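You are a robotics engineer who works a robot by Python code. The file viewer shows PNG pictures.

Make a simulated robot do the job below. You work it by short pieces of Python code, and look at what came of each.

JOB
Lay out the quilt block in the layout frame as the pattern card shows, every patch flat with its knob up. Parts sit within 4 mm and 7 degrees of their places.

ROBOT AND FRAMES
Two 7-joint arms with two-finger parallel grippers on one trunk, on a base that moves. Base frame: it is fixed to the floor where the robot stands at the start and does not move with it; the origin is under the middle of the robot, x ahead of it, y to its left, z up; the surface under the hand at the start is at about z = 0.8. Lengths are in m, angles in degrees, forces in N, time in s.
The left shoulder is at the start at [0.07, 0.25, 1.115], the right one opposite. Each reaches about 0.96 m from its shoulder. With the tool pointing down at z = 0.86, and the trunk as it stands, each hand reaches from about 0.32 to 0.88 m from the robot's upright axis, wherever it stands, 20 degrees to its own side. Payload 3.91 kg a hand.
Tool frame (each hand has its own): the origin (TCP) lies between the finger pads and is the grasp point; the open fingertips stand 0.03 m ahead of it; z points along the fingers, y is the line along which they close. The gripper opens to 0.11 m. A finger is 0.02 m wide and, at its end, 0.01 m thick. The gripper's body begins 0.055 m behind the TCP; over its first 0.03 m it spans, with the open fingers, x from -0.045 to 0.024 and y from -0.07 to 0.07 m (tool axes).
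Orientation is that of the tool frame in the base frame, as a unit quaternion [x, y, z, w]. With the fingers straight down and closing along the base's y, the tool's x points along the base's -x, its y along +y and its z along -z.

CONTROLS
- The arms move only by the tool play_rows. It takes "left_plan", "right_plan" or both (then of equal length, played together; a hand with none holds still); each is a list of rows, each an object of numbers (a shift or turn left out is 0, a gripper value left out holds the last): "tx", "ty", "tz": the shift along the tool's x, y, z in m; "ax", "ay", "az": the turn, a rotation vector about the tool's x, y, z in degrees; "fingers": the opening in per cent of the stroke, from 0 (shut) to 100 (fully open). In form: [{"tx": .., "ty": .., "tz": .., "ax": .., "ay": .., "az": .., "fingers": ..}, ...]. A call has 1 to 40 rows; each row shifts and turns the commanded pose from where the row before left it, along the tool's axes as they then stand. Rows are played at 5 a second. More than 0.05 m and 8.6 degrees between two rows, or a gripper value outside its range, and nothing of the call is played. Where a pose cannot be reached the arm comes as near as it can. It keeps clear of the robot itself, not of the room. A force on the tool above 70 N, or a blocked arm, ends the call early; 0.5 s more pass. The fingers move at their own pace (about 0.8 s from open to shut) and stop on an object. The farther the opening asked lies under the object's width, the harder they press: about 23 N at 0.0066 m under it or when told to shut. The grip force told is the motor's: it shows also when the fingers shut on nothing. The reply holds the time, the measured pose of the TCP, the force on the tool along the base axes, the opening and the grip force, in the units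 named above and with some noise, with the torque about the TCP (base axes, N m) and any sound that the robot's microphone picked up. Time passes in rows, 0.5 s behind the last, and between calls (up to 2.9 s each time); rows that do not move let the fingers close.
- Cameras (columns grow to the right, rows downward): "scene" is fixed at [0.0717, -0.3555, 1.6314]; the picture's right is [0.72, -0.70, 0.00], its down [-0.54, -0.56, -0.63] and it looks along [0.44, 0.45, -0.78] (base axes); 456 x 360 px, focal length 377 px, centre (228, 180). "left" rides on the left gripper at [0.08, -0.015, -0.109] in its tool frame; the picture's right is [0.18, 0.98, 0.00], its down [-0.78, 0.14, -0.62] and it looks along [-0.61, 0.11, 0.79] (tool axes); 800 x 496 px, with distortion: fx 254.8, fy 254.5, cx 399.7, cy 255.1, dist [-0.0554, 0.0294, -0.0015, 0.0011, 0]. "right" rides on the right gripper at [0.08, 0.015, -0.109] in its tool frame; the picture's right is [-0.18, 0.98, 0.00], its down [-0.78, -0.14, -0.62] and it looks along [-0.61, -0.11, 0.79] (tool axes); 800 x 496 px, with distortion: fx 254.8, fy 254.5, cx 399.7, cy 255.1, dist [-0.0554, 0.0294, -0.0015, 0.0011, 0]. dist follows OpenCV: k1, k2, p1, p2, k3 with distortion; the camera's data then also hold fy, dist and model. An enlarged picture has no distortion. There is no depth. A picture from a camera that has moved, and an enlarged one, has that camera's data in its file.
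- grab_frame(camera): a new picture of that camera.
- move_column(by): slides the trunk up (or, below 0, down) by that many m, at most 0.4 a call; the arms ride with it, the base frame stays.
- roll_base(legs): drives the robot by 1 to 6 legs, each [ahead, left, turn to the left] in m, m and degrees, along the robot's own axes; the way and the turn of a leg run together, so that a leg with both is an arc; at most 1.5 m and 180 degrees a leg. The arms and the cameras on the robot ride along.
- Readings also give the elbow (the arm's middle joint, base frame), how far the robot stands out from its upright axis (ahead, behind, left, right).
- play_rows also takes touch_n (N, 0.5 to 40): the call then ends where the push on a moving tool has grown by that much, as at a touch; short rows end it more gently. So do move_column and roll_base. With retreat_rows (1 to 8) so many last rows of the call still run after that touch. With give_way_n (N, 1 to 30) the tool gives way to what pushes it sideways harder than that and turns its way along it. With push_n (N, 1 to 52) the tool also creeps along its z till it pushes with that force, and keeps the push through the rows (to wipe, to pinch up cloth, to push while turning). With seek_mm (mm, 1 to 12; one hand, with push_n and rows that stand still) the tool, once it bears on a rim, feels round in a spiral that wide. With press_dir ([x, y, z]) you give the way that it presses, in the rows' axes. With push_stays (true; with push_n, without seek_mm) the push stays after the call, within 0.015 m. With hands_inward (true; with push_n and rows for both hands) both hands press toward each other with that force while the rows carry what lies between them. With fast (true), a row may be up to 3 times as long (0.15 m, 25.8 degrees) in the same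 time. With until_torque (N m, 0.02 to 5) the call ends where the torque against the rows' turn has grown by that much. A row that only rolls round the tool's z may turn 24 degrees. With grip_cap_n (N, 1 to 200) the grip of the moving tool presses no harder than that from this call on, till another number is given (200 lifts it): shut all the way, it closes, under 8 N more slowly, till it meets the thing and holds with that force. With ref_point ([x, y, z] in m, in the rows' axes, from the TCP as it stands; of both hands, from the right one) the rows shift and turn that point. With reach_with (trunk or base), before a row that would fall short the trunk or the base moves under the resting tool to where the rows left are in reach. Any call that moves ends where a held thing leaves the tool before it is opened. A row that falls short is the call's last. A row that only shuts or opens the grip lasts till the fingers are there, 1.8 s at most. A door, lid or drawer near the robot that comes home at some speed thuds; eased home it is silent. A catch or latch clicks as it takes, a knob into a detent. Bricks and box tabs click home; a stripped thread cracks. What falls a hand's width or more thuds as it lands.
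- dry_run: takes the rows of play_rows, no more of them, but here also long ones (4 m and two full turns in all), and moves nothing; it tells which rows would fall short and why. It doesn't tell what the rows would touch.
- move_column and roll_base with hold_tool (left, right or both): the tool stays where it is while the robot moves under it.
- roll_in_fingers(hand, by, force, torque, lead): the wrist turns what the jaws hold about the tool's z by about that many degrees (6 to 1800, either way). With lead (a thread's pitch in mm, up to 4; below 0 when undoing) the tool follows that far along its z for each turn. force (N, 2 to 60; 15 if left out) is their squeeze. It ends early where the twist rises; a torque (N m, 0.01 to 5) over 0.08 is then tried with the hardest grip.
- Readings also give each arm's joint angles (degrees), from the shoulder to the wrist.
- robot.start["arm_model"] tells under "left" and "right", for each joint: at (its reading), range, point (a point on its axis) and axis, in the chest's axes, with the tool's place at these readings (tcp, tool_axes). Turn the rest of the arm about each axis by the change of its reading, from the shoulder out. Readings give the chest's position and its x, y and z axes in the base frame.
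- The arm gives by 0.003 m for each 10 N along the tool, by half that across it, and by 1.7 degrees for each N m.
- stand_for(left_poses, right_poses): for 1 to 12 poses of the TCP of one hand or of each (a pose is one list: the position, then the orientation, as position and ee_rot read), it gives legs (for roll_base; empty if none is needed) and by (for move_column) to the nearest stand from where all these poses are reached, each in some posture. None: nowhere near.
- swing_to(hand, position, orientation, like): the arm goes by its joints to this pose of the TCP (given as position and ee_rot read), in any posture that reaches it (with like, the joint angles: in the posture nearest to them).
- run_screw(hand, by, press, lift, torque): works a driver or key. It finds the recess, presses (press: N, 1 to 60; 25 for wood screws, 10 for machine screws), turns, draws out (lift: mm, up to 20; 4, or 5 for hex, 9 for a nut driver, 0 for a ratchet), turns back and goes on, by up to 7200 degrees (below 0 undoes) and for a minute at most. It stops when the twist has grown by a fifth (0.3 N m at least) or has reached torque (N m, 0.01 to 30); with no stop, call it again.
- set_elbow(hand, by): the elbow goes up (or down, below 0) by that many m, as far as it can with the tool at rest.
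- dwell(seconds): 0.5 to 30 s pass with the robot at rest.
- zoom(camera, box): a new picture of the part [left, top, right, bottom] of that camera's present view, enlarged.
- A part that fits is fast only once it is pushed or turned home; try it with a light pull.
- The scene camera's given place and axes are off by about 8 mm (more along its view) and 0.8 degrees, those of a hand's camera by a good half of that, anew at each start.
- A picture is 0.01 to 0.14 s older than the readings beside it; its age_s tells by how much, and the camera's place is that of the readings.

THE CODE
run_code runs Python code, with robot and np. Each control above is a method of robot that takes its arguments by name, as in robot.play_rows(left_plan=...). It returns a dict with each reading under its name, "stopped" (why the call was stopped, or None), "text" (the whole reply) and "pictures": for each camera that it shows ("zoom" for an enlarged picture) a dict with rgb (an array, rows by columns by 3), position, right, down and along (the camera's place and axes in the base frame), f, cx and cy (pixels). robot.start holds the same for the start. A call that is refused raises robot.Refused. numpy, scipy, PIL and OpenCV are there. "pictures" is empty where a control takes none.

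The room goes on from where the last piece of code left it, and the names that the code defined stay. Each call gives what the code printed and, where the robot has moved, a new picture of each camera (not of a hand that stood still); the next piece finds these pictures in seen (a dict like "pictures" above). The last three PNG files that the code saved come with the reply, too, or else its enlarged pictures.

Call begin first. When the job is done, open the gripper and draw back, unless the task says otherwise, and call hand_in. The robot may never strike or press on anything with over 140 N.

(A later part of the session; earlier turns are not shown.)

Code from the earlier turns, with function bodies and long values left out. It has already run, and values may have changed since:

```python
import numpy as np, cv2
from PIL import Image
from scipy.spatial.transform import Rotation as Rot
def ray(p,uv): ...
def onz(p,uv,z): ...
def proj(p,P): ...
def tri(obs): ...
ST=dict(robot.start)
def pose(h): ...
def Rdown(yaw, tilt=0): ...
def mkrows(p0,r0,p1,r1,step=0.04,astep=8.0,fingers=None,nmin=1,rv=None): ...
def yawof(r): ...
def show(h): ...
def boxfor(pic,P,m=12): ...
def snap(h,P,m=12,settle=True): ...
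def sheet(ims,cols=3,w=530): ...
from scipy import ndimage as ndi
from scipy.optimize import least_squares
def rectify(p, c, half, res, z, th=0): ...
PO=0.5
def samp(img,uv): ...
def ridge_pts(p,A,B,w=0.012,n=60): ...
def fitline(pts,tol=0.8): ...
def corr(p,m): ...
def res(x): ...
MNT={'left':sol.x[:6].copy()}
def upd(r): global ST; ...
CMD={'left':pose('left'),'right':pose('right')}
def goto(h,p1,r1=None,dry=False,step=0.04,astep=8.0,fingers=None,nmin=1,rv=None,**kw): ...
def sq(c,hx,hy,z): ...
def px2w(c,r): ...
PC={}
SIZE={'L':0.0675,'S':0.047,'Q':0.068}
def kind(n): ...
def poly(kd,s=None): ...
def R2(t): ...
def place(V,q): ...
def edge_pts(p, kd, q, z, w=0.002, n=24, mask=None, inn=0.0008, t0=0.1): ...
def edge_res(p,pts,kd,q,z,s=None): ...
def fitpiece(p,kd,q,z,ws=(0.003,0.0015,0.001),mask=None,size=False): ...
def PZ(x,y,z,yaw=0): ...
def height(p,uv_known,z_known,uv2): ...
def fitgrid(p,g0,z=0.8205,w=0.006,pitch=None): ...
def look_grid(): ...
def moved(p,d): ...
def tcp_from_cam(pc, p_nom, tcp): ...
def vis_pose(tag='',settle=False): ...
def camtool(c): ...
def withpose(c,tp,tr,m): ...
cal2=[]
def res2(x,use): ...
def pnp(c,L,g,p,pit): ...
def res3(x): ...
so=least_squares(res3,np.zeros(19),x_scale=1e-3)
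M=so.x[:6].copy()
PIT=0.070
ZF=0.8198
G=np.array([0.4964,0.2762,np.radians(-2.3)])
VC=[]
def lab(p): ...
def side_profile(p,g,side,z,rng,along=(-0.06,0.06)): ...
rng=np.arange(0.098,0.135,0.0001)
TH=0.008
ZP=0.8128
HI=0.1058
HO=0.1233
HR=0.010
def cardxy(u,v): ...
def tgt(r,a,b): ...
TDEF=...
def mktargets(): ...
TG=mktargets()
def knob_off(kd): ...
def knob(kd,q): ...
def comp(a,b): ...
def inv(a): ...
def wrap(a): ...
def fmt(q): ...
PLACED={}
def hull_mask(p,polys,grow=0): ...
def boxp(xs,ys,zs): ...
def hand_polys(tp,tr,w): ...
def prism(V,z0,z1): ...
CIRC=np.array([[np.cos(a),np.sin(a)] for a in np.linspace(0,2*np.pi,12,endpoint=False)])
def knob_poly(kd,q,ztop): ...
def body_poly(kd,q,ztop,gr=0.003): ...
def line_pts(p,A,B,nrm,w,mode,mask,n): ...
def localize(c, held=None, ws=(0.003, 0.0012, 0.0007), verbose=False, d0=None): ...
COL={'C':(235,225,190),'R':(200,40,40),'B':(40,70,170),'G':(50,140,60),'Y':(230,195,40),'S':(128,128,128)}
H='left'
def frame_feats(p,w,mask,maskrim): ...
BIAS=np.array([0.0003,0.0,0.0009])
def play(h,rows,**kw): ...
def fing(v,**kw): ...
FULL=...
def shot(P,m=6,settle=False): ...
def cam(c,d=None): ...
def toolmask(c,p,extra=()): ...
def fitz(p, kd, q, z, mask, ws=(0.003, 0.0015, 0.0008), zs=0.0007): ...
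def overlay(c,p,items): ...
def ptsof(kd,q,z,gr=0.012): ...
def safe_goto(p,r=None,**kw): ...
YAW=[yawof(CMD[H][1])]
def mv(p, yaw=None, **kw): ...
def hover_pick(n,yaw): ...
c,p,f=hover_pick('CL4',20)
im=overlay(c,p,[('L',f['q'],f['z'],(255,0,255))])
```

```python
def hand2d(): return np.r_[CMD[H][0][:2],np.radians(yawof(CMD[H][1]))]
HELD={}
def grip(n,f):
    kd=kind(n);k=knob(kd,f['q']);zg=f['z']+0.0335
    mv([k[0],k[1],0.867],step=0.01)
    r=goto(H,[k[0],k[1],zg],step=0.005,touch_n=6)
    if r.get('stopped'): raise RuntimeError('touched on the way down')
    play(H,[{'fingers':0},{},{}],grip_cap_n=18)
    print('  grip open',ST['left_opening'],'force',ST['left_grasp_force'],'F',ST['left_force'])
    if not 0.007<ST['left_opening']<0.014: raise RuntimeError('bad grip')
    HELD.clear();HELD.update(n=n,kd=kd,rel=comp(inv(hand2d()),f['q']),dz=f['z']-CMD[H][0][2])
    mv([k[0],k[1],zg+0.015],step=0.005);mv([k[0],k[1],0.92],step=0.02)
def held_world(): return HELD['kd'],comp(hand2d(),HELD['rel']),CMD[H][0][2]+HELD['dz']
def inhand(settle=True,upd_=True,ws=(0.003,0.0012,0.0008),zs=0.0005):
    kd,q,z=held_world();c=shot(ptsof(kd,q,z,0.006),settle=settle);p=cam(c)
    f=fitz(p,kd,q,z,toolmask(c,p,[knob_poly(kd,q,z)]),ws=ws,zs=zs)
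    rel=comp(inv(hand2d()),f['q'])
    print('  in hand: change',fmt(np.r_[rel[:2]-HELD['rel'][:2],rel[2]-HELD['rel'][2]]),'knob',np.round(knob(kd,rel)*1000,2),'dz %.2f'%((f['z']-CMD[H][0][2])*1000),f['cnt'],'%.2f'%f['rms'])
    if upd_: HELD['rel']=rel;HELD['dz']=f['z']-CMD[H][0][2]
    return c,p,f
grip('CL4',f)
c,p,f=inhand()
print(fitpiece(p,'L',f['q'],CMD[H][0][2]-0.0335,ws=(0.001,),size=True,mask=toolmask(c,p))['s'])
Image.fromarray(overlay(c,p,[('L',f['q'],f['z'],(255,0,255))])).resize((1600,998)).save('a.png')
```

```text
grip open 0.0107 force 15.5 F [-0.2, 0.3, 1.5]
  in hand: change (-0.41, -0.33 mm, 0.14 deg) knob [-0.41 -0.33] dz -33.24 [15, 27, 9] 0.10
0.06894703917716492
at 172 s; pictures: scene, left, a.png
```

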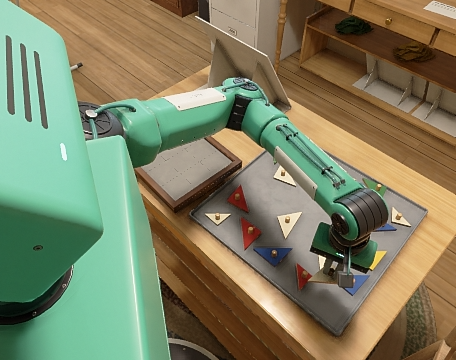

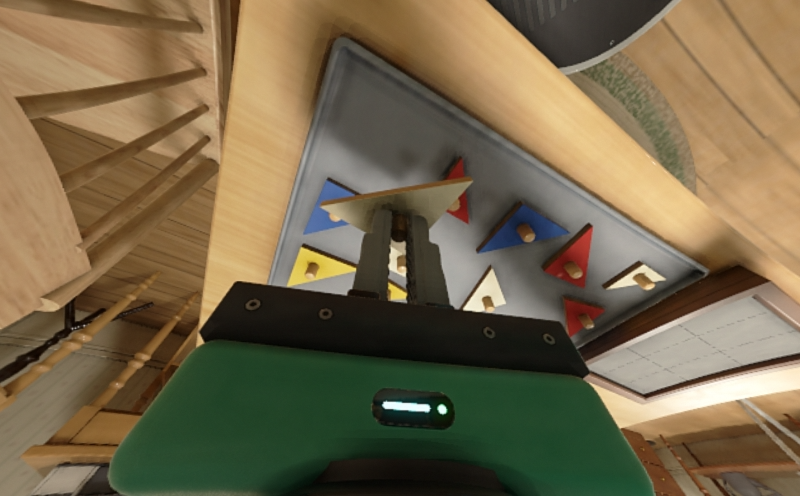

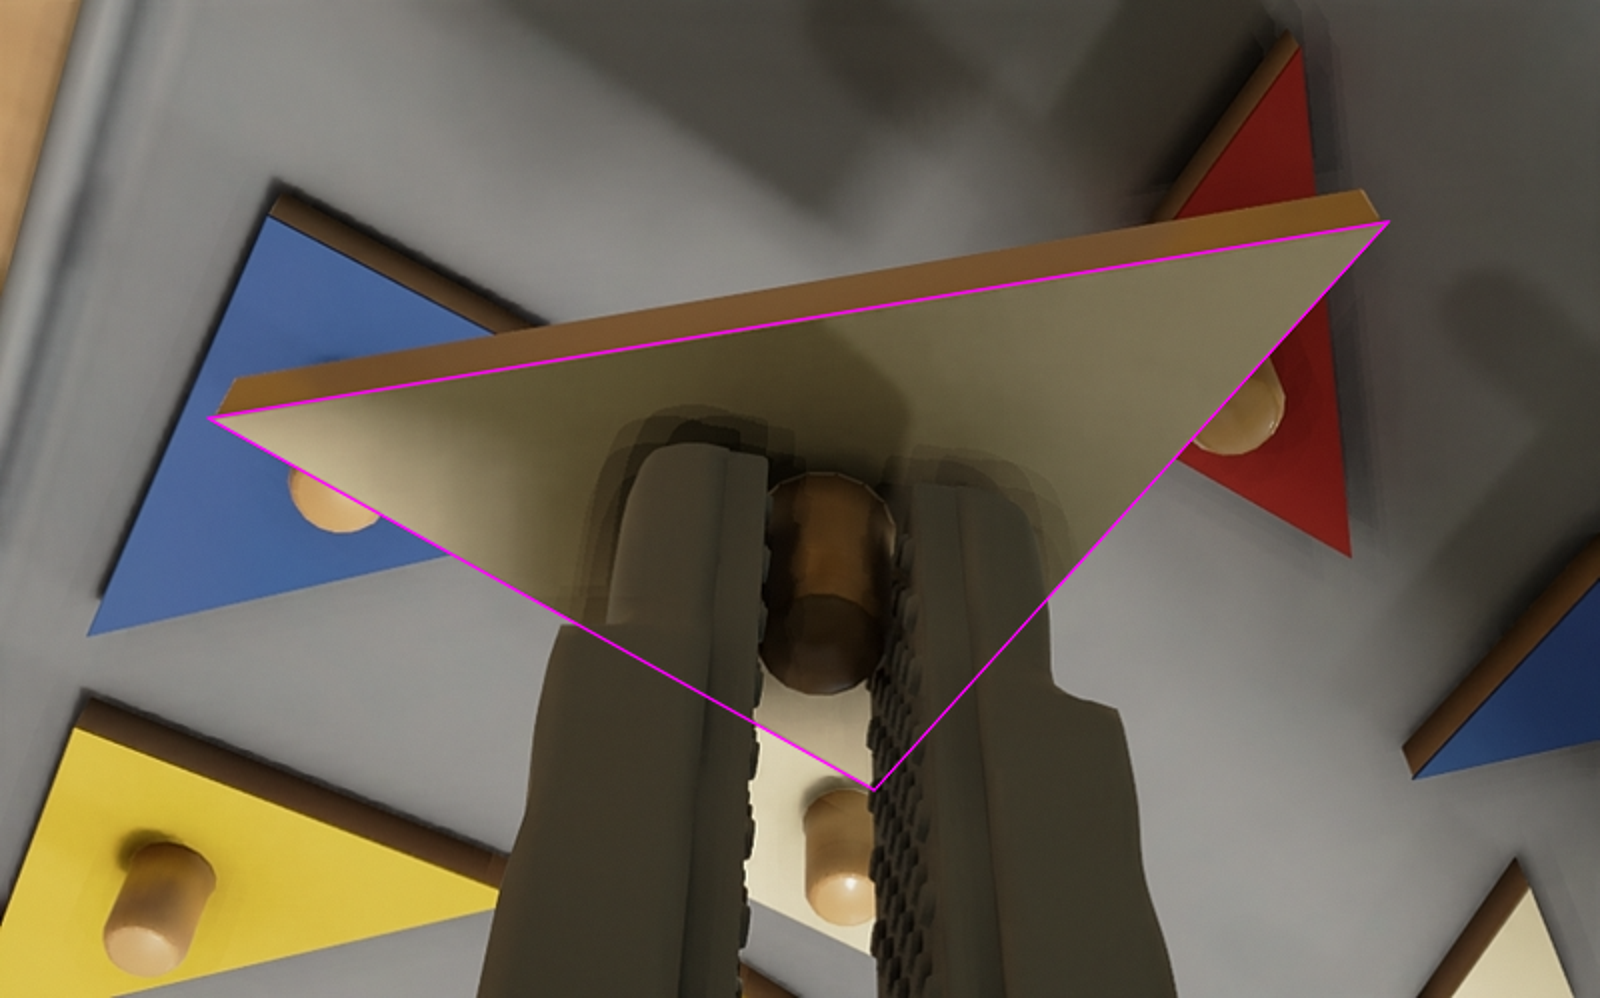

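```python
def sep(A,B):
    # signed separation of two convex polygons (SAT)
    best=-9
    for P,Q in((A,B),(B,A)):
        D=np.roll(P,-1,0)-P;N=np.c_[D[:,1],-D[:,0]]/np.linalg.norm(D,axis=1)[:,None]
        best=max(best,((Q@N.T).min(0)-(P*N).sum(1)).max())
    return best
def clear(kd,q,skip=None,wall=HI):
    V=place(poly(kd),q);o={n:sep(V,place(poly(kind(n)),a)) for n,a in PLACED.items() if n!=skip}
    for nm,g in(('w+x',wall-V[:,0].max()),('w-x',wall+V[:,0].min()),('w+y',wall-V[:,1].max()),('w-y',wall+V[:,1].min())): o[nm]=g
    return o
def near(o,lim=0.003): return {k:round(float(v)*1000,2) for k,v in o.items() if v<lim}
def entry(kd,q,R=0.004):
    best=None
    for dx in np.arange(-R,R+1e-6,0.00025):
        for dy in np.arange(-R,R+1e-6,0.00025):
            r=np.hypot(dx,dy)
            if r>R: continue
            V=q+[dx,dy,0];o=clear(kd,V,wall=HI+0.0003) if True else 0
            s=min(min(o.values()),0.002)-0.08*r
            if best is None or s>best[0]: best=(s,V)
    return best[1]
def frame_shot(settle=False): return shot(sq(G,0.135,0.135,ZF+0.005)+[np.r_[G[:2],ZF]],m=0,settle=settle)
def good(info,nmin=25):
    nx=sum(v[0] for k,v in info.items() if k[1] in'02');ny=sum(v[0] for k,v in info.items() if k[1] in'13')
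    return nx>=nmin*0.5 and ny>=nmin*0.5 and nx+ny>=2*nmin
LAST={}
def measure(ws=(0.003,0.0012,0.0007),hand=True,verbose=True):
    cw=frame_shot(settle=True)
    if hand: ci,pi,fi=inhand(settle=False,ws=(0.0012,0.0008),zs=0.0003);LAST.update(ci=ci,pi=pi,fi=fi)
    kd,q,z=held_world();d,dt,info=localize(cw,held=(kd,q,z),ws=ws,verbose=verbose)
    if not good(info): raise RuntimeError('frame not found where expected')
    cp=cam(cw)['position'];P=cp+d[:3]+Rot.from_rotvec(d[3:]).apply(np.r_[q[:2],z]-cp)
    qf=comp(inv(G),np.r_[P[:2],q[2]+d[5]]);hb=P[2]-TH-ZF
    LAST.update(cw=cw,d=d,qf=qf,hb=hb)
    return qf,hb
def step_to(qf,hb,qd,hd,touch=None,step=0.005):
    # move the held patch from its measured pose (frame axes) to the wanted one
    a=comp(G,qf);b=comp(G,qd);h=hand2d();h2=comp(b,comp(inv(a),h))
    dy=np.degrees(wrap(h2[2]-h[2]));p=np.r_[h2[:2],CMD[H][0][2]+hd-hb]
    r1=CMD[H][1] if abs(dy)<0.08 else Rot.from_euler('z',dy,degrees=True)*CMD[H][1]
    kw={} if touch is None else dict(touch_n=touch)
    return goto(H,p,r1,step=step,**kw)
def carry(t,yaw):
    kd=HELD['kd'];h=comp(comp(G,TG[t]),inv(HELD['rel']));y=yaw+np.degrees(wrap(h[2]-np.radians(yaw)))
    p=CMD[H][0]
    if p[0]>0.66 and p[1]>-0.12: mv([0.60,0.02,0.92])
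    mv([h[0],h[1],0.92],y,step=0.035)
    print('  place yaw %.0f'%y,'J',ST['left_joint angles'],'elbow',ST['left_elbow'])
def report(t,qf,hb,qd=None):
    qd=TG[t] if qd is None else qd
    print('  %s off aim'%t,fmt(qf-qd),'bottom %.2f mm'%(hb*1000),'gaps',near(clear(kind(t),qf)),'F',ST['left_force'])
carry('CL_a',20)
qf,hb=measure();report('CL_a',qf,hb)
aim=TG['CL_a']+[0.0004,0.0004,0];qe=entry('L',aim);print(fmt(qe-aim))
step_to(qf,hb,qe,0.013,step=0.015);qf,hb=measure();report('CL_a',qf,hb,qe)
Image.fromarray(LAST['cw']['rgb']).save('a.png')
```

```text
place yaw 22 J [53.1, 111.3, -86.4, 105.6, 94.6, -56.6, 45.4] elbow [0.2874, 0.4601, 1.3123]
  in hand: change (0.10, 0.12 mm, 0.03 deg) knob [-0.31 -0.2 ] dz -33.47 [15, 29, 10] 0.08
  loc dt [-0.01 -0.99  1.44] dr [ 0.28 -0.22 -0.37] {'g0': (50, 0.0), 'f0': (40, -0.1), 'o0': (31, 0.1), 'g1': (39, 0.0), 'f1': (37, -0.09), 'o1': (33, 0.09), 'g2': (25, -0.0), 'g3': (28, 0.0), 'f3': (16, -0.01), 'o3': (7, 0.06)}
  CL_a off aim (0.07, -0.80 mm, -0.34 deg) bottom 60.15 mm gaps {'w+x': 0.95, 'w+y': 1.68} F [-0.3, -0.2, -0.4]
(-1.00, -1.00 mm, 0.00 deg)
  in hand: change (-0.16, -0.07 mm, -0.05 deg) knob [-0.47 -0.28] dz -33.20 [16, 28, 12] 0.06
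  loc dt [ 0.27 -0.23  1.27] dr [ 0.33 -0.04 -0.2 ] {'g0': (44, -0.0), 'f0': (33, -0.05), 'o0': (38, 0.05), 'g1': (36, 0.0), 'f1': (33, -0.05), 'o1': (38, 0.02), 'g2': (20, 0.0), 'g3': (24, 0.0), 'f3': (12, 0.0)}
  CL_a off aim (0.12, 0.63 mm, 0.12 deg) bottom 13.10 mm gaps {'w+x': 1.54, 'w+y': 1.08} F [0.4, -0.3, 0.0]
at 179 s; pictures: scene, left, a.png
```

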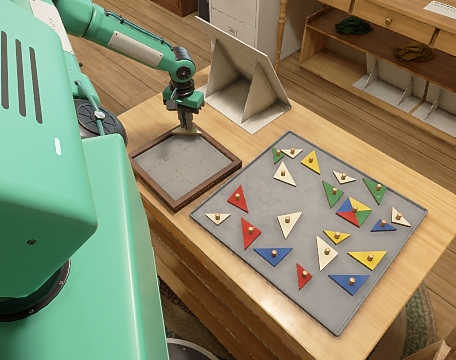

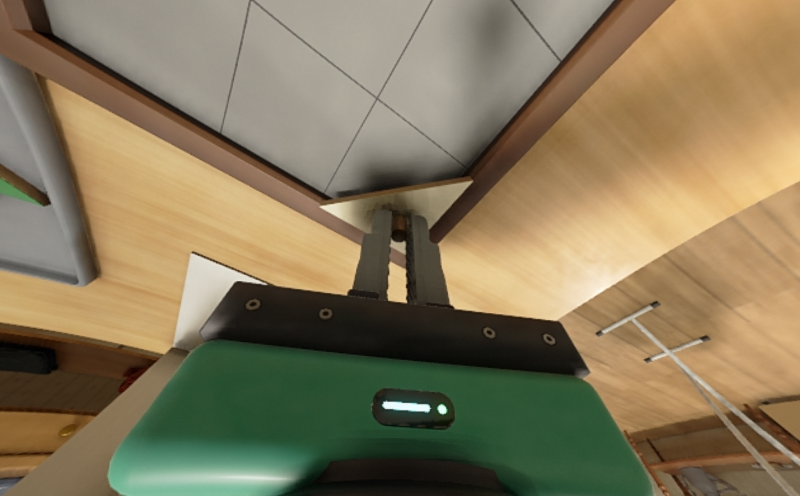

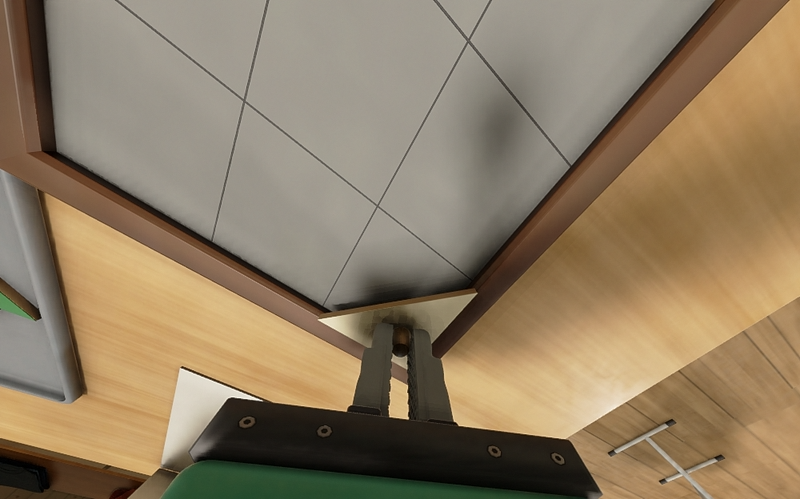

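```python
r=step_to(qf,hb,qe,0.002,touch=4,step=0.003);qf,hb=measure();report('CL_a',qf,hb,qe)
r=step_to(qf,hb,aim,0.002,touch=4);qf,hb=measure();report('CL_a',qf,hb,aim)
r=goto(H,CMD[H][0]-[0,0,0.005],step=0.001,touch_n=2.5);qf,hb=measure();report('CL_a',qf,hb,aim)
print(CMD[H][0],ST['left_position'])
Image.fromarray(overlay(LAST['ci'],LAST['pi'],[('L',LAST['fi']['q'],LAST['fi']['z'],(255,0,255))])).resize((1600,998)).save('a.png')
```

```text
in hand: change (0.01, -0.02 mm, -0.01 deg) knob [-0.47 -0.3 ] dz -33.11 [16, 30, 12] 0.06
  loc dt [-0.18 -0.04  1.16] dr [ 0.33 -0.04 -0.08] {'g0': (42, -0.0), 'f0': (32, -0.07), 'o0': (36, 0.05), 'g1': (34, 0.0), 'f1': (30, -0.05), 'o1': (37, 0.0), 'g2': (18, 0.0), 'g3': (23, 0.0), 'f3': (11, 0.0)}
  CL_a off aim (-0.43, 0.15 mm, 0.11 deg) bottom 1.98 mm gaps {'w+x': 2.1, 'w+y': 1.56} F [0.3, -0.1, -0.1]
  in hand: change (0.01, 0.01 mm, 0.00 deg) knob [-0.46 -0.29] dz -33.14 [16, 30, 12] 0.06
  loc dt [ 0.04 -0.25  0.21] dr [ 0.32 -0.03  0.01] {'g0': (41, -0.0), 'f0': (32, -0.05), 'o0': (36, 0.05), 'g1': (33, -0.0), 'f1': (29, -0.05), 'o1': (36, 0.0), 'g2': (17, -0.0), 'g3': (22, -0.0), 'f3': (10, -0.0)}
  CL_a off aim (0.23, -0.19 mm, 0.09 deg) bottom 1.01 mm gaps {'w+x': 0.45, 'w+y': 0.9} F [0.5, 0.1, -0.3]
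STOPPED: stopped in row 5 (left hand): the force on the tool changed by as much as was asked; the commanded pose now lies on the row's line, as far along as the tool got
  in hand: change (0.03, -0.02 mm, 0.06 deg) knob [-0.43 -0.31] dz -33.14 [16, 30, 12] 0.05
  loc dt [ 0.1  -0.22 -0.14] dr [ 0.35  0.01 -0.05] {'g0': (41, -0.0), 'f0': (32, -0.05), 'o0': (36, 0.05), 'g1': (33, 0.0), 'f1': (29, -0.05), 'o1': (36, 0.0), 'g2': (17, 0.0), 'g3': (22, -0.0), 'f3': (9, 0.04)}
  CL_a off aim (0.32, -0.17 mm, 0.09 deg) bottom 0.40 mm gaps {'w+x': 0.35, 'w+y': 0.88} F [-1.5, 0.8, 0.6]
[0.5851 0.3581 0.8615] [0.5854, 0.3577, 0.8624]
at 184 s; pictures: scene, left, a.png
```

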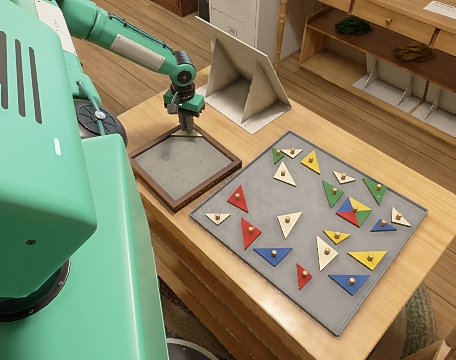

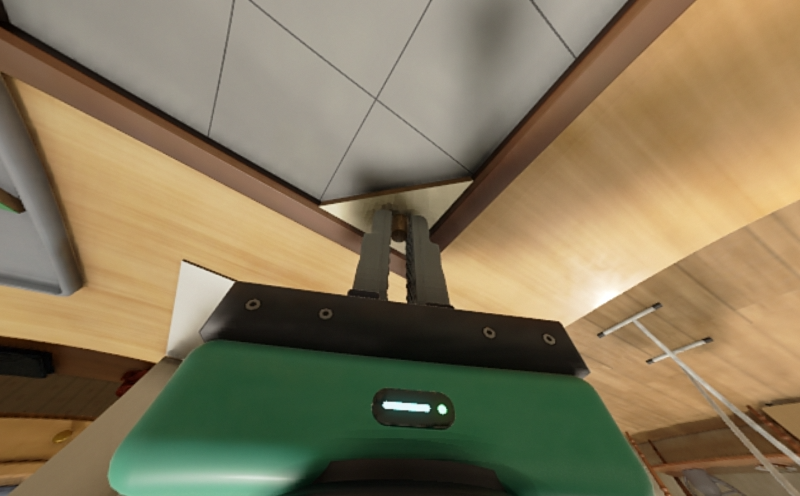

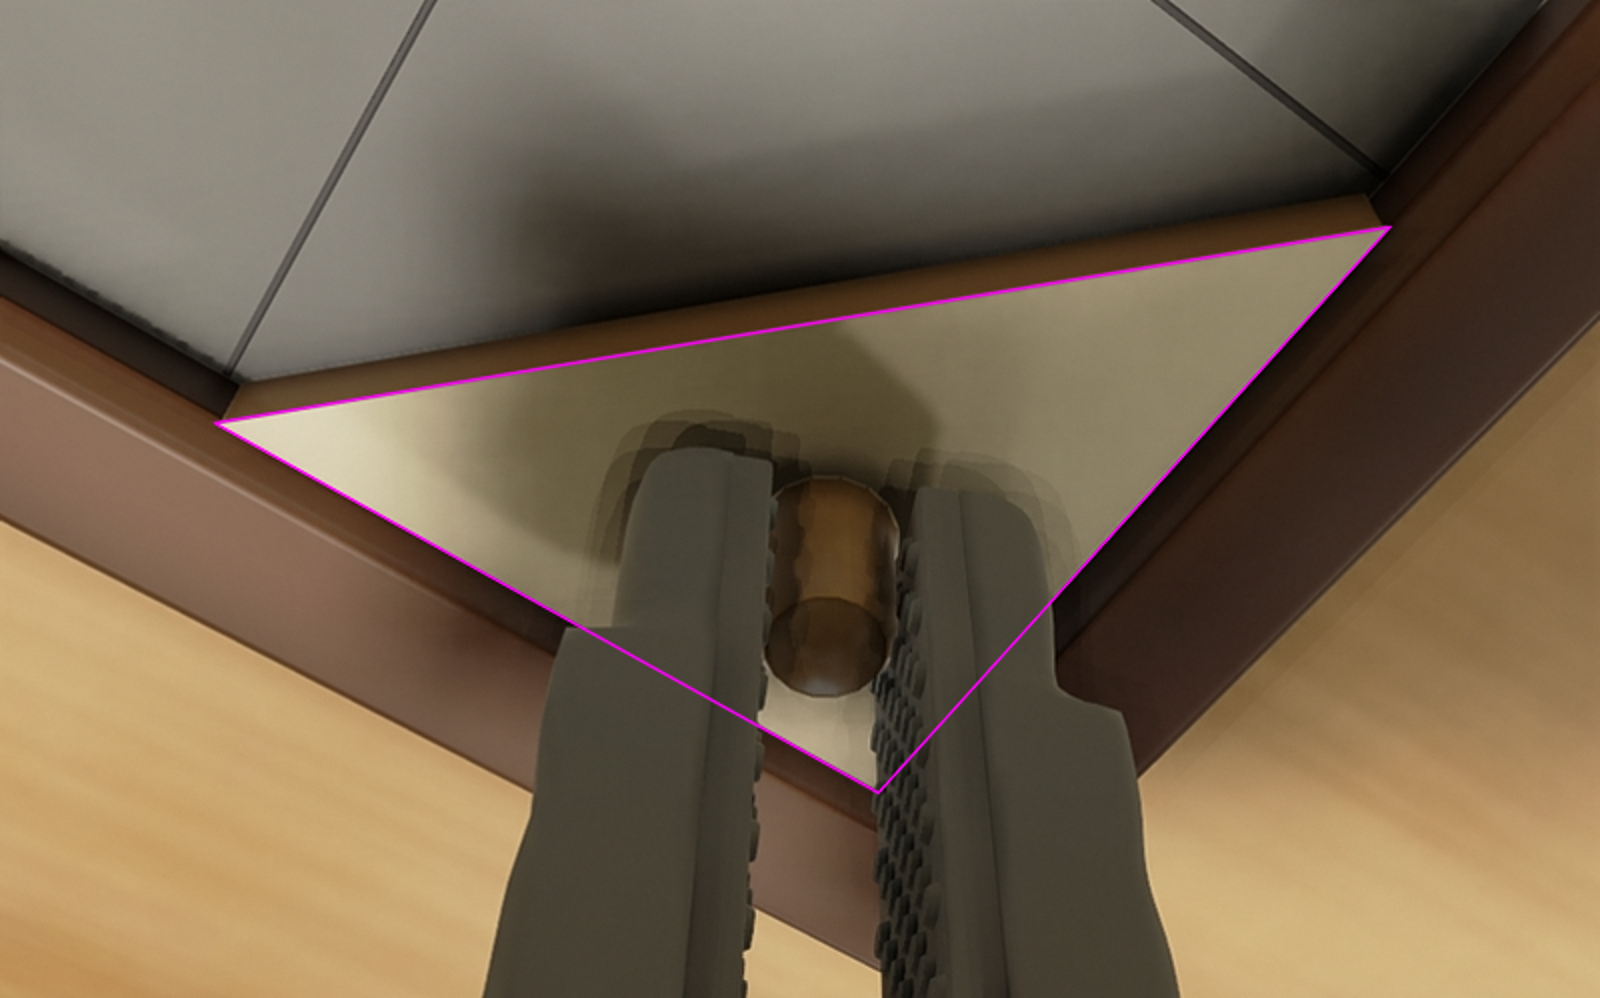

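```python
def release(t,qf):
    play(H,[{'fingers':18},{}])
    PLACED[t]=qf.copy();HELD.clear()
    p=CMD[H][0];mv(p+[0,0,0.02],step=0.005);mv([p[0],p[1],0.895],step=0.02)
def survey(names=None,update=True,verbose=True,size=False,lim=0.0015):
    cw=frame_shot(settle=True);d,dt,info=localize(cw,verbose=verbose)
    if not good(info): raise RuntimeError('frame not found where expected')
    p=cam(cw,d);mk=toolmask(cw,p,[knob_poly(kind(n),comp(G,q),ZF+TH) for n,q in PLACED.items()]);out={}
    for n in (names or list(PLACED)):
        f=fitz(p,kind(n),comp(G,PLACED[n]),ZF+TH,mk,ws=(lim,0.0008),zs=0.00005)
        if f is None or min(f['cnt'])<7: 
            if names: print('  ',n,'not well seen',f and f['cnt'])
            continue
        q=comp(inv(G),f['q']);ch=q-PLACED[n];ch[2]=wrap(ch[2]);out[n]=q
        if (names and verbose) or np.hypot(*ch[:2])>0.0004 or abs(ch[2])>0.01: print('  ',n,'off nominal',fmt(q-TG[n]),'change',fmt(ch),f['cnt'],'%.2f'%f['rms'])
        if size:
            for zz in(0.007,0.008,0.009):
                g=fitpiece(p,kind(n),f['q'],ZF+zz,ws=(0.001,),size=True,mask=mk);print('     ',zz,fmt(comp(inv(G),g['q'])),round(g['s']*1000,2))
        if update: PLACED[n]=q
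    LAST.update(cw=cw,d=d,p=p)
    return out
release('CL_a',qf)
survey(['CL_a'],size=True)
mv([0.53,0.31,0.895],20);survey(['CL_a'],size=True)
mv([0.60,0.32,0.90],-100);survey(['CL_a'],size=True)
mv([0.55,0.36,0.90],-170);survey(['CL_a'],size=True)
```

```text
loc dt [ 0.64 -0.1  -0.13] dr [ 0.16 -0.04 -0.1 ] {'g0': (46, -0.0), 'f0': (33, -0.1), 'o0': (38, 0.05), 'g1': (37, 0.0), 'f1': (33, -0.05), 'o1': (40, 0.05), 'g2': (22, -0.05), 'g3': (26, -0.0), 'f3': (13, 0.0)}
   CL_a off nominal (0.34, -0.33 mm, -0.00 deg) change (-0.38, -0.56 mm, -0.10 deg) [19, 30, 15] 0.06
      0.007 (82.92, 81.88 mm, 44.99 deg) 69.71
      0.008 (82.47, 81.66 mm, 45.00 deg) 69.22
      0.009 (82.10, 81.42 mm, 45.01 deg) 68.83
  loc dt [-1.76  0.06  0.19] dr [ 0.32  0.06 -0.33] {'g0': (37, 0.0), 'f0': (29, 0.05), 'o0': (25, -0.05), 'g1': (34, 0.0), 'f1': (33, 0.1), 'o1': (36, -0.05), 'g2': (50, 0.0), 'f2': (24, -0.05), 'o2': (17, 0.05), 'g3': (45, 0.0), 'f3': (34, 0.0), 'o3': (6, 0.11)}
   CL_a not well seen None
  loc dt [ 0.45 -0.   -1.02] dr [ 0.32  0.19 -0.22] {'g0': (32, -0.0), 'o0': (16, 0.03), 'g1': (43, -0.0), 'g2': (31, -0.0), 'f2': (29, 0.07), 'o2': (5, -0.37)}
   CL_a off nominal (0.92, -0.22 mm, 0.01 deg) change (0.59, 0.11 mm, 0.01 deg) [30, 28, 30] 0.05
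      0.007 (82.56, 81.22 mm, 44.99 deg) 69.14
      0.008 (82.66, 81.51 mm, 45.00 deg) 68.74
      0.009 (82.75, 81.78 mm, 45.00 deg) 68.37
  loc dt [-0.09 -0.04 -0.49] dr [-0.03 -0.03 -0.24] {'g0': (35, -0.0), 'g1': (15, 0.05), 'g3': (29, 0.0), 'f3': (25, 0.1), 'o3': (22, -0.14)}
   CL_a off nominal (0.93, 0.17 mm, 0.01 deg) change (0.00, 0.38 mm, -0.00 deg) [30, 29, 30] 0.04
      0.007 (82.28, 81.62 mm, 45.04 deg) 69.32
      0.008 (82.54, 81.82 mm, 45.03 deg) 68.96
      0.009 (82.80, 82.01 mm, 45.01 deg) 68.58
at 196 s; pictures: scene, left, 415_zoom.png, 419_zoom.png, 423_zoom.png
```

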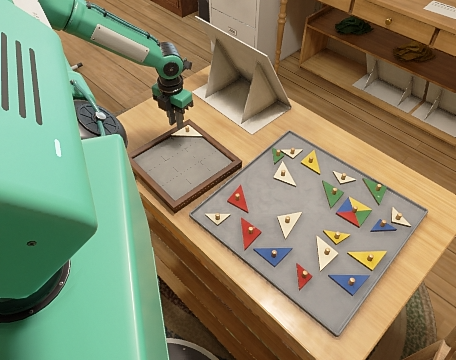

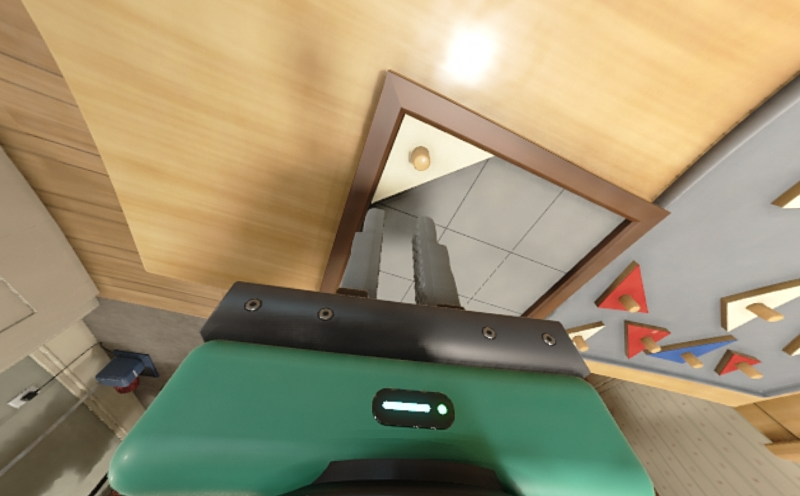

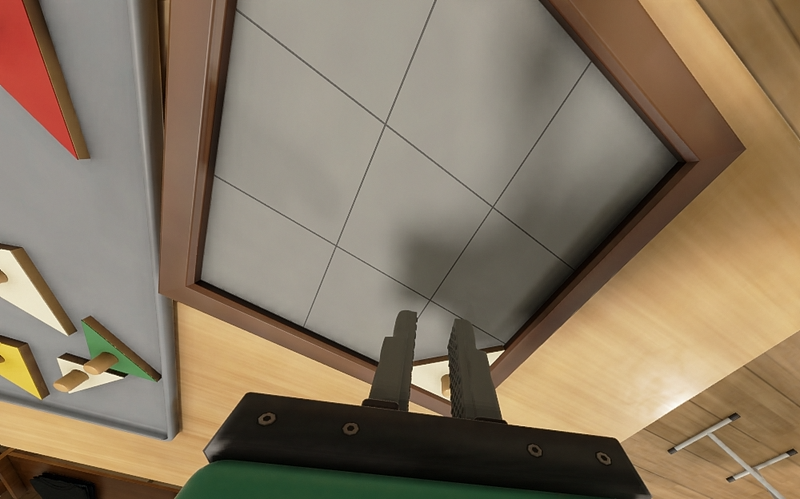

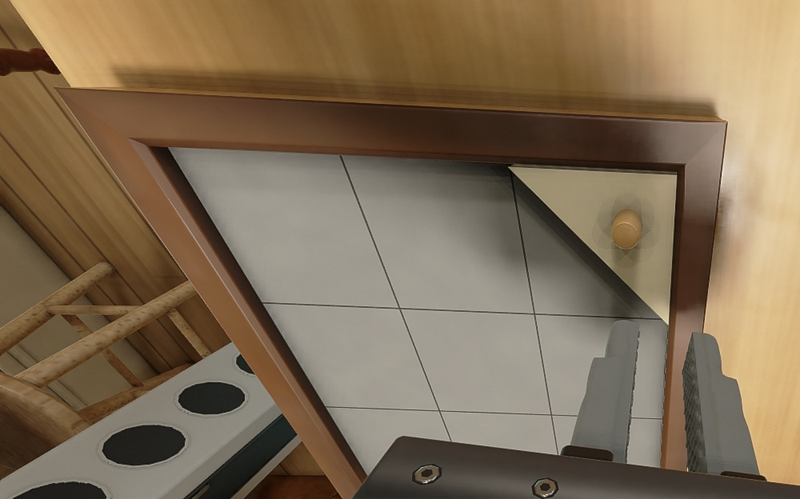

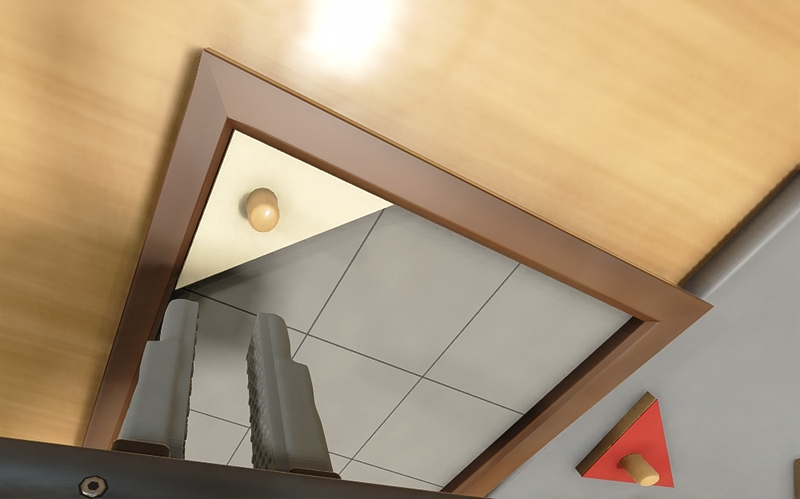

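```python
SIZE.update(L=0.0690,S=0.0485,Q=0.0694);TG=mktargets()
PLACED['CL_a']=np.array([0.08255,0.0817,np.radians(45.0)])
def rob(r,fs,k):
    u=(r/fs)**2
    return np.sign(r)*fs*np.sqrt(2*(np.sqrt(1+u)-1) if k==0 else np.log1p(u))
def fitz(p,kd,q,z,mask,ws=(0.003,0.0015,0.0008),zs=0.0007):
    q=np.array(q,float);z0=z
    for w in ws:
        pts=edge_pts(p,kd,q,z,w,mask=mask,t0=0.2 if w>0.002 else 0.08,n=30)
        if len(pts)<10: return None
        x=np.r_[q,z]
        for k,fs in((0,0.3),(1,0.15)):
            x=least_squares(lambda x: np.r_[rob(edge_res(p,pts,kd,x[:3],x[3]),fs,k),0.25*(x[3]-z0)/zs],x,x_scale=[1e-3,1e-3,0.03,1e-3]).x
        q,z=x[:3],x[3]
    e_=edge_res(p,pts,kd,q,z);ok=np.abs(e_)<0.3
    cnt=[int(sum(o and a==e for o,(a,_) in zip(ok,pts))) for e in range(len(poly(kd)))]
    return dict(q=q,z=z,cnt=cnt,rms=float(np.sqrt(np.mean(e_[ok]**2))) if ok.any() else 9,pts=[a for a,o in zip(pts,ok) if o])
def localize(c,held=None,ws=(0.003,0.0012,0.0007),verbose=False,d0=None):
    tp,tr=c['cmd'];p0=cam(c);p0['gry']=c['lab'].mean(2)
    hp=hand_polys(tp,tr,c.get('open',0.013))
    if held is not None:
        kd,qw,zt=held;hp+=[body_poly(kd,qw,zt),knob_poly(kd,qw,zt)]
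    mh=hull_mask(p0,hp,2);d=np.zeros(6) if d0 is None else d0.copy();lev=tp+tr.apply([0,0,0.03])-p0['position']
    for w in ws:
        p=moved(p0,d)
        kp=[knob_poly(kind(n),comp(G,q),ZF+TH) for n,q in PLACED.items()]
        bp=[body_poly(kind(n),comp(G,q),ZF+TH,0.001) for n,q in PLACED.items()]
        mr=mh|hull_mask(p,kp,1);F=frame_feats(p,w,mr|hull_mask(p,bp,1),mr)
        PP=[]
        if w<0.002:
            mf=mr.astype(np.float32)
            for n,q in PLACED.items():
                pts=edge_pts(p,kind(n),comp(G,q),ZF+TH,w,n=10,mask=mf,t0=0.15)
                if len(pts)>3: PP.append((n,pts))
        def f(d,k=None,fs=None):
            q=moved(p0,d);o=[((onz(q,pts,z)[:,:2]-G[:2])@n-off)*1000 for nm,_,pts,n,off,z in F]
            o2=[edge_res(q,pts,kind(n),comp(G,PLACED[n]),ZF+TH) for n,pts in PP]
            if k is None: return o,o2
            dt=d[:3]+np.cross(d[3:],lev)
            return np.r_[rob(np.concatenate(o+[[]]),fs,k),0.5*rob(np.concatenate(o2+[[]]),fs,k),0.3*dt/0.0015,0.3*d[3:5]/0.004,0.3*d[5]/0.005]
        for k,fs in((0,0.3),(1,0.2)): d=least_squares(f,d,x_scale=1e-3,args=(k,fs)).x
    o,o2=f(d);info={F[i][0]:(int((np.abs(o[i])<0.35).sum()),round(float(np.median(o[i])),2)) for i in range(len(F))}
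    dt=d[:3]+np.cross(d[3:],lev);o2=np.concatenate(o2+[[]]);LAST['npp']=int((np.abs(o2)<0.35).sum())
    if verbose: print('  loc dt',np.round(dt*1000,2),'dr',np.round(np.degrees(d[3:]),2),' '.join('%s:%d/%.1f'%(k,*v) for k,v in info.items()),'pp %d/%d'%(LAST['npp'],len(o2)))
    return d,dt,info
def good(info):
    nx=sum(v[0] for k,v in info.items() if k[1] in'02');ny=sum(v[0] for k,v in info.items() if k[1] in'13')
    return (nx>=12 and ny>=12 and nx+ny>=50) or (nx+ny>=15 and LAST['npp']>=60)
def inhand(settle=True,upd_=True,ws=(0.003,0.0012,0.0008),zs=0.0007,verbose=True):
    kd,q,z=held_world();c=shot(ptsof(kd,q,z,0.006),settle=settle);p=cam(c)
    f=fitz(p,kd,q,z,toolmask(c,p,[knob_poly(kd,q,z)]),ws=ws,zs=zs)
    if f is None or min(f['cnt'])<4:
        print('  in hand: poorly seen',f and f['cnt']);return c,p,dict(q=q,z=z,cnt=[0],bad=True)
    rel=comp(inv(hand2d()),f['q']);ch=np.r_[rel[:2]-HELD['rel'][:2],wrap(rel[2]-HELD['rel'][2])]
    if verbose or np.hypot(*ch[:2])>0.0003 or abs(ch[2])>0.005: print('  in hand: change',fmt(ch),'knob',np.round(knob(kd,rel)*1000,2),'dz %.2f'%((f['z']-CMD[H][0][2])*1000),f['cnt'],'%.2f'%f['rms'])
    if upd_: HELD['rel']=rel;HELD['dz']=f['z']-CMD[H][0][2]
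    return c,p,f
def measure(ws=(0.003,0.0012,0.0007),hand=True,verbose=False):
    cw=frame_shot(settle=True)
    if hand: ci,pi,fi=inhand(settle=False,ws=(0.0012,0.0008),zs=0.0004,verbose=verbose);LAST.update(ci=ci,pi=pi,fi=fi)
    kd,q,z=held_world();d,dt,info=localize(cw,held=(kd,q,z),ws=ws,verbose=verbose);LAST.update(cw=cw,d=d)
    if not good(info): print(info);raise RuntimeError('frame not found where expected')
    cp=cam(cw)['position'];P=cp+d[:3]+Rot.from_rotvec(d[3:]).apply(np.r_[q[:2],z]-cp)
    qf=comp(inv(G),np.r_[P[:2],q[2]+d[5]]);hb=P[2]-TH-ZF
    LAST.update(qf=qf,hb=hb)
    return qf,hb
from scipy.optimize import minimize
TB=np.array([0.0003,0.0003,0])
def best_aim(t):
    kd=kind(t);q0=TG[t]+TB
    def cost(x):
        g=np.array(list(clear(kd,q0+x*[1e-3,1e-3,0.02]).values()))*1000
        return x@x+25*np.sum(np.maximum(0,0.5-g)**2)
    return q0+minimize(cost,np.zeros(3),method='Nelder-Mead',options=dict(initial_simplex=np.r_[np.zeros((1,3)),np.eye(3)*0.4],xatol=0.01,fatol=1e-4)).x*[1e-3,1e-3,0.02]
def entry(kd,q,R=0.004):
    cost=lambda x: -(min(min(clear(kd,q+np.r_[x*1e-3,0],wall=HI+0.0005).values()),0.002)*1000-0.1*np.hypot(*x)-2*max(0,np.hypot(*x)-R*1000))
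    x=min((minimize(cost,x0,method='Nelder-Mead',options=dict(initial_simplex=x0+np.r_[np.zeros((1,2)),np.eye(2)*0.7],xatol=0.02,fatol=1e-3)) for x0 in(np.zeros(2),-np.ones(2))),key=lambda s:s.fun).x
    return q+np.r_[x*1e-3,0]
def perr(kd,a,b): return np.linalg.norm(place(poly(kd),a)-place(poly(kd),b),axis=1).max()
def lower(t):
    kd=kind(t);qf,hb=measure(verbose=True)
    aim=best_aim(t);qe=entry(kd,aim);mg=lambda q:min(clear(kd,q,wall=HI+0.0005).values());g0=mg(qe)
    print('  aim off nominal',fmt(aim-TG[t]),'entry',fmt(qe-aim),'gap %.2f'%(g0*1000))
    for attempt in range(3):
        for i in range(6):
            r=step_to(qf,hb,qe,0.012,step=0.015,touch=None if hb>0.03 else 4) if hb<0.03 else step_to(qf,hb,qe,0.013,step=0.015)
            qf,hb=measure();report(t,qf,hb,qe)
            if mg(qf)>min(0.0009,0.6*g0): break
        r=step_to(qf,hb,qe if perr(kd,qf,qe)>0.0006 else qf,0.002,touch=3.5,step=0.002);qf,hb=measure();report(t,qf,hb,qe)
        if hb<0.0045: break
        print('  landed high; lifting');goto(H,CMD[H][0]+[0,0,0.013-hb],step=0.005);qf,hb=measure()
    else: raise RuntimeError('did not go in')
    for i in range(4):
        if perr(kd,qf,aim)<0.0004: break
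        r=step_to(qf,hb,aim,0.0016,touch=3.5);qf,hb=measure();report(t,qf,hb,aim)
        if r.get('stopped'): break
    r=goto(H,CMD[H][0]-[0,0,hb+0.002],step=0.001,touch_n=2.5);qf,hb=measure(verbose=True);report(t,qf,hb,aim)
    if hb>0.0015: raise RuntimeError('not on the floor')
    return qf
def plan_yaw(n,t):
    D=np.degrees(wrap(TG[t][2]+G[2]-PC[n][2]));k=knob(kind(t),TG[t]);out=np.degrees(np.arctan2(k[1],k[0]))-12 if t!='SQ' else -10
    kp=knob(kind(n),PC[n]);best=None
    for DD in(D,D+360,D-360):
        if abs(DD)>235: continue
        for yp in np.arange(-180,96,5.):
            y0=yp-DD
            if not -190<=y0<=45: continue
            if kp[0]>0.66 and kp[1]>0.0 and -178<y0<-50: continue
            c=abs(np.degrees(wrap(np.radians(yp-out))))**2/900+abs(DD)/200+((y0+50)/140)**2*0.5
            if best is None or c<best[0]: best=(c,y0,yp)
    return best[1:]
def do(n,t):
    y0,yp=plan_yaw(n,t);print('==',n,'->',t,'yaws %.0f %.0f'%(y0,yp))
    c,p,f=hover_pick(n,y0)
    if min(f['cnt'])<8 or np.linalg.norm(f['q'][:2]-PC[n][:2])>0.006: raise RuntimeError('patch not where expected')
    PC[n]=f['q'];grip(n,f);inhand();carry(t,yp);qf=lower(t);release(t,qf);survey([t]);DONE.append(n)
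    survey(verbose=False) if False else None
    LAST.setdefault('ims',[]).append(LAST['cw']['rgb'])
_zoom=robot.zoom
DONE=['CL4']
PLAN=[('RL2','RL_a'),('RL1','RL_b'),('CS3','CS_top'),('BS','BS'),('BL1','BL_a'),('CL2','CL_b'),('RS','RS'),('CS2','CS_left'),('GL2','GL_a'),('SQ','SQ'),('BL2','BL_b'),('CS4','CS_right'),('YS','YS'),('GL1','GL_b'),('CL1','CL_c'),('GS','GS'),('CS1','CS_bot'),('YL1','YL_a'),('YL2','YL_b'),('CL3','CL_d')]
print([(n,np.round(plan_yaw(n,t))) for n,t in PLAN])
do(*PLAN[0])
Image.fromarray(LAST['cw']['rgb']).save('a.png')
```

```text
[('RL2', array([ 42., -55.])), ('RL1', array([13.,  0.])), ('CS3', array([  4., -15.])), ('BS', array([-69., -30.])), ('BL1', array([ 34., -60.])), ('CL2', array([-55., -55.])), ('RS', array([-158.,   65.])), ('CS2', array([34., 75.])), ('GL2', array([ -75., -180.])), ('SQ', array([-177.,   -5.])), ('BL2', array([  42., -140.])), ('CS4', array([ -30., -105.])), ('YS', array([  41., -175.])), ('GL1', array([-173., -180.])), ('CL1', array([40., 70.])), ('GS', array([-45., -95.])), ('CS1', array([-38.,  95.])), ('YL1', array([-186., -100.])), ('YL2', array([ -45., -140.])), ('CL3', array([-190., -120.]))]
== RL2 -> RL_a yaws 42 -55
RL2 tray (463.45, -23.30 mm, -39.95 deg) was (463.53, -24.86 mm, -40.31 deg) z 814.2 [13, 17, 28] 0.05 J7 137.5
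  grip open 0.0112 force 15.1 F [0.3, 0.1, 2.5]
  in hand: poorly seen [0, 11, 25]
  place yaw -55 J [53.1, 113.2, -87.7, 112.6, 91.2, -55.2, -26.2] elbow [0.2794, 0.4648, 1.3235]
  in hand: poorly seen [0, 11, 25]
  loc dt [ 0.64  1.2  -0.16] dr [ 0.06  0.09 -0.26] g0:48/-0.0 o0:12/0.0 g1:36/0.0 g2:50/-0.0 f2:37/-0.1 o2:31/0.1 g3:43/-0.0 f3:30/0.0 o3:5/-0.1 pp 14/14
  aim off nominal (0.30, 0.30 mm, 0.00 deg) entry (-0.89, -0.88 mm, 0.00 deg) gap 2.00
  in hand: poorly seen [0, 11, 25]
  RL_a off aim (-0.49, -0.77 mm, -0.29 deg) bottom 12.99 mm gaps {'CL_a': 2.64, 'w+x': 2.7, 'w+y': 2.73} F [0.4, 0.3, -1.2]
  in hand: poorly seen [0, 12, 26]
  RL_a off aim (-0.30, -0.93 mm, 0.23 deg) bottom 2.45 mm gaps {'CL_a': 2.67, 'w+x': 2.3} F [-1.4, 0.7, 0.3]
  in hand: poorly seen [0, 12, 26]
  RL_a off aim (-0.19, -0.27 mm, 0.22 deg) bottom 1.28 mm gaps {'CL_a': 0.89, 'w+x': 1.31, 'w+y': 1.57} F [-0.2, 0.2, 0.1]
  in hand: poorly seen [0, 12, 26]
  RL_a off aim (0.33, 0.47 mm, -0.24 deg) bottom 1.58 mm gaps {'CL_a': -0.01, 'w+x': 0.97, 'w+y': 0.64} F [0.0, 0.8, 0.1]
  in hand: poorly seen [0, 12, 26]
  RL_a off aim (0.30, 0.45 mm, -0.24 deg) bottom 1.61 mm gaps {'CL_a': 0.03, 'w+x': 1.01, 'w+y': 0.66} F [0.1, -0.8, 0.1]
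  in hand: poorly seen [0, 11, 26]
  RL_a off aim (0.54, -0.55 mm, 0.23 deg) bottom 1.64 mm gaps {'CL_a': 0.57, 'w+x': 0.58, 'w+y': 1.85} F [-0.1, 0.0, -0.9]
STOPPED: stopped in row 4 (left hand): the force on the tool changed by as much as was asked; the commanded pose now lies on the row's line, as far along as the tool got
  in hand: poorly seen [0, 11, 26]
  loc dt [ 0.72 -0.37  1.22] dr [ 0.09  0.29 -0.35] g0:13/-0.0 o0:13/-0.1 g1:33/-0.0 o1:28/0.1 g2:45/-0.0 f2:35/-0.0 g3:31/0.0 f3:14/0.0 o3:7/-0.2 pp 14/14
  RL_a off aim (0.50, -0.53 mm, 0.22 deg) bottom -0.19 mm gaps {'CL_a': 0.59, 'w+x': 0.62, 'w+y': 1.83} F [-1.2, -0.3, 0.4]
  loc dt [-0.09  0.05  0.5 ] dr [-0.23  0.02 -0.33] g0:24/-0.0 o0:11/-0.0 g1:33/-0.0 g2:50/-0.0 f2:36/-0.0 o2:26/0.0 g3:41/0.0 f3:21/0.0 o3:6/-0.1 pp 20/36
   RL_a not well seen [0, 16, 29]
at 227 s; pictures: scene, left, a.png
```

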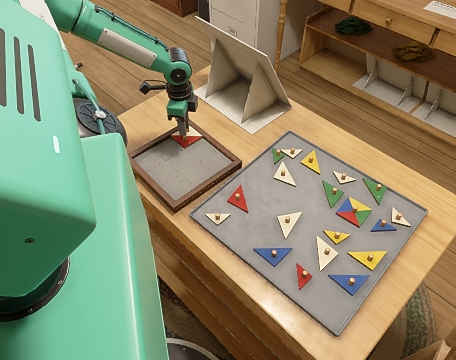

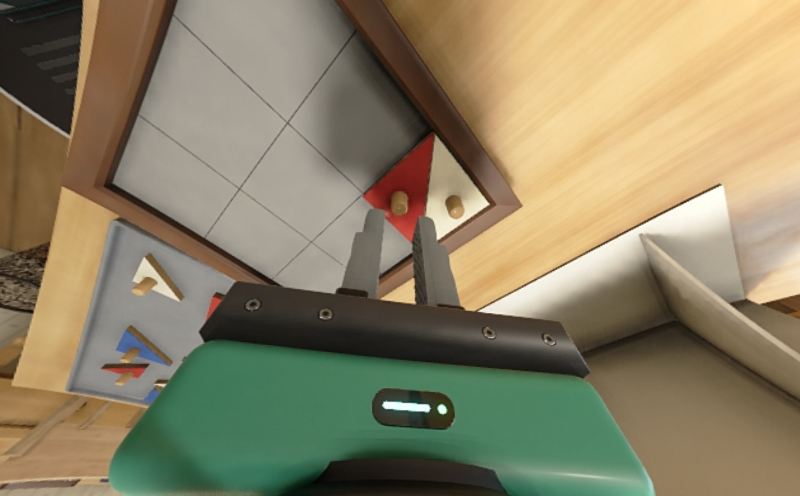

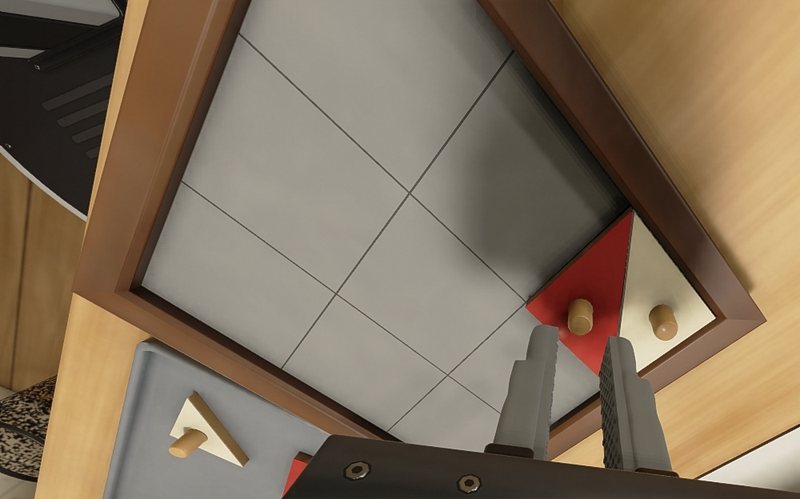

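```python
def hand_polys(tp,tr,w):
    B=[]
    for s in(-1,1):
        B.append(boxp((-0.011,0.011),(s*(w/2-0.001),s*(w/2+0.0115)),(0.031,-0.005)))
        B.append(boxp((-0.012,0.013),(s*(w/2-0.001),s*(w/2+0.0165)),(0.002,-0.06)))
    B.append(boxp((-0.045,0.027),(-0.075,0.075),(-0.05,-0.09)))
    return [tp+tr.apply(b) for b in B]
c=LAST['ci'];p=cam(c);mk=toolmask(c,p)
im=c['rgb'].copy();cs,_=cv2.findContours(mk.astype(np.uint8),cv2.RETR_LIST,cv2.CHAIN_APPROX_NONE);cv2.drawContours(im,cs,-1,(0,255,0),1)
Image.fromarray(im).save('b.png')
# visible edge length for each grip angle
VIS={}
tp,tr=np.array([0,0,0.0335]),Rdown(0);pv=withpose(dict(rgb=np.zeros((499,800,3),np.uint8),f=900.,cx=400.,cy=400.),tp,tr,M)
for kd in 'LSQ':
    v=[]
    for a in range(0,360,5):
        q=np.r_[-R2(np.radians(a))@knob_off(kd),np.radians(a)];m=hull_mask(pv,hand_polys(tp,tr,0.011)+[knob_poly(kd,q,0)],10);V=place(poly(kd),q);cn=[]
        for e in range(len(V)):
            uv=proj(pv,np.c_[V[e]+np.outer(np.linspace(.08,.92,30),V[(e+1)%len(V)]-V[e]),np.zeros(30)]).astype(int)
            cn.append(int((m[np.clip(uv[:,1],0,498),np.clip(uv[:,0],0,799)]==0).sum()))
        v.append(min(cn))
    VIS[kd]=np.array(v);print(kd,v)
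def ahead(dist=0.04,z=0.895):
    a=np.radians(yawof(CMD[H][1])+10);p=CMD[H][0];mv([p[0]+dist*np.cos(a),p[1]+dist*np.sin(a),z],step=0.02)
ahead();survey(['CL_a','RL_a'])
Image.fromarray(LAST['cw']['rgb']).save('a.png')
```

```text
L [15, 14, 13, 13, 14, 12, 11, 10, 9, 8, 7, 6, 4, 3, 1, 0, 0, 1, 1, 2, 3, 4, 4, 4, 3, 3, 3, 3, 3, 3, 4, 5, 6, 7, 6, 6, 5, 5, 5, 5, 5, 5, 5, 7, 10, 10, 9, 8, 7, 6, 5, 4, 5, 4, 3, 2, 1, 2, 1, 1, 0, 0, 0, 1, 3, 4, 6, 7, 8, 9, 12, 14]
S [9, 10, 10, 10, 8, 6, 5, 5, 4, 3, 2, 0, 0, 0, 0, 0, 0, 0, 0, 0, 0, 1, 2, 3, 2, 0, 0, 0, 0, 1, 2, 2, 3, 3, 3, 2, 1, 0, 0, 0, 1, 2, 2, 1, 0, 0, 0, 0, 0, 0, 0, 0, 3, 3, 2, 1, 0, 0, 0, 0, 0, 0, 0, 0, 0, 0, 0, 3, 7, 7, 8, 9]
Q [2, 1, 1, 1, 1, 2, 3, 4, 6, 7, 8, 8, 10, 9, 7, 6, 5, 3, 2, 1, 1, 1, 1, 2, 3, 4, 6, 7, 8, 8, 10, 9, 7, 6, 5, 3, 2, 1, 1, 1, 1, 2, 3, 4, 6, 7, 8, 8, 10, 9, 7, 6, 5, 3, 2, 1, 1, 1, 1, 2, 3, 4, 6, 7, 8, 8, 10, 9, 7, 6, 5, 3]
  loc dt [ 1.29 -0.54  0.87] dr [ 0.11 -0.18 -0.32] g0:33/-0.0 f0:6/-0.0 o0:22/-0.0 g1:23/-0.0 o1:21/0.0 g2:41/0.0 f2:22/0.0 g3:46/-0.0 f3:38/0.1 o3:7/-0.2 pp 39/60
   CL_a off nominal (0.82, -0.15 mm, -0.01 deg) change (-0.03, -0.15 mm, -0.01 deg) [29, 22, 30] 0.08
   RL_a not well seen [30, 1, 30]
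at 229 s; pictures: scene, left, b.png, a.png
```

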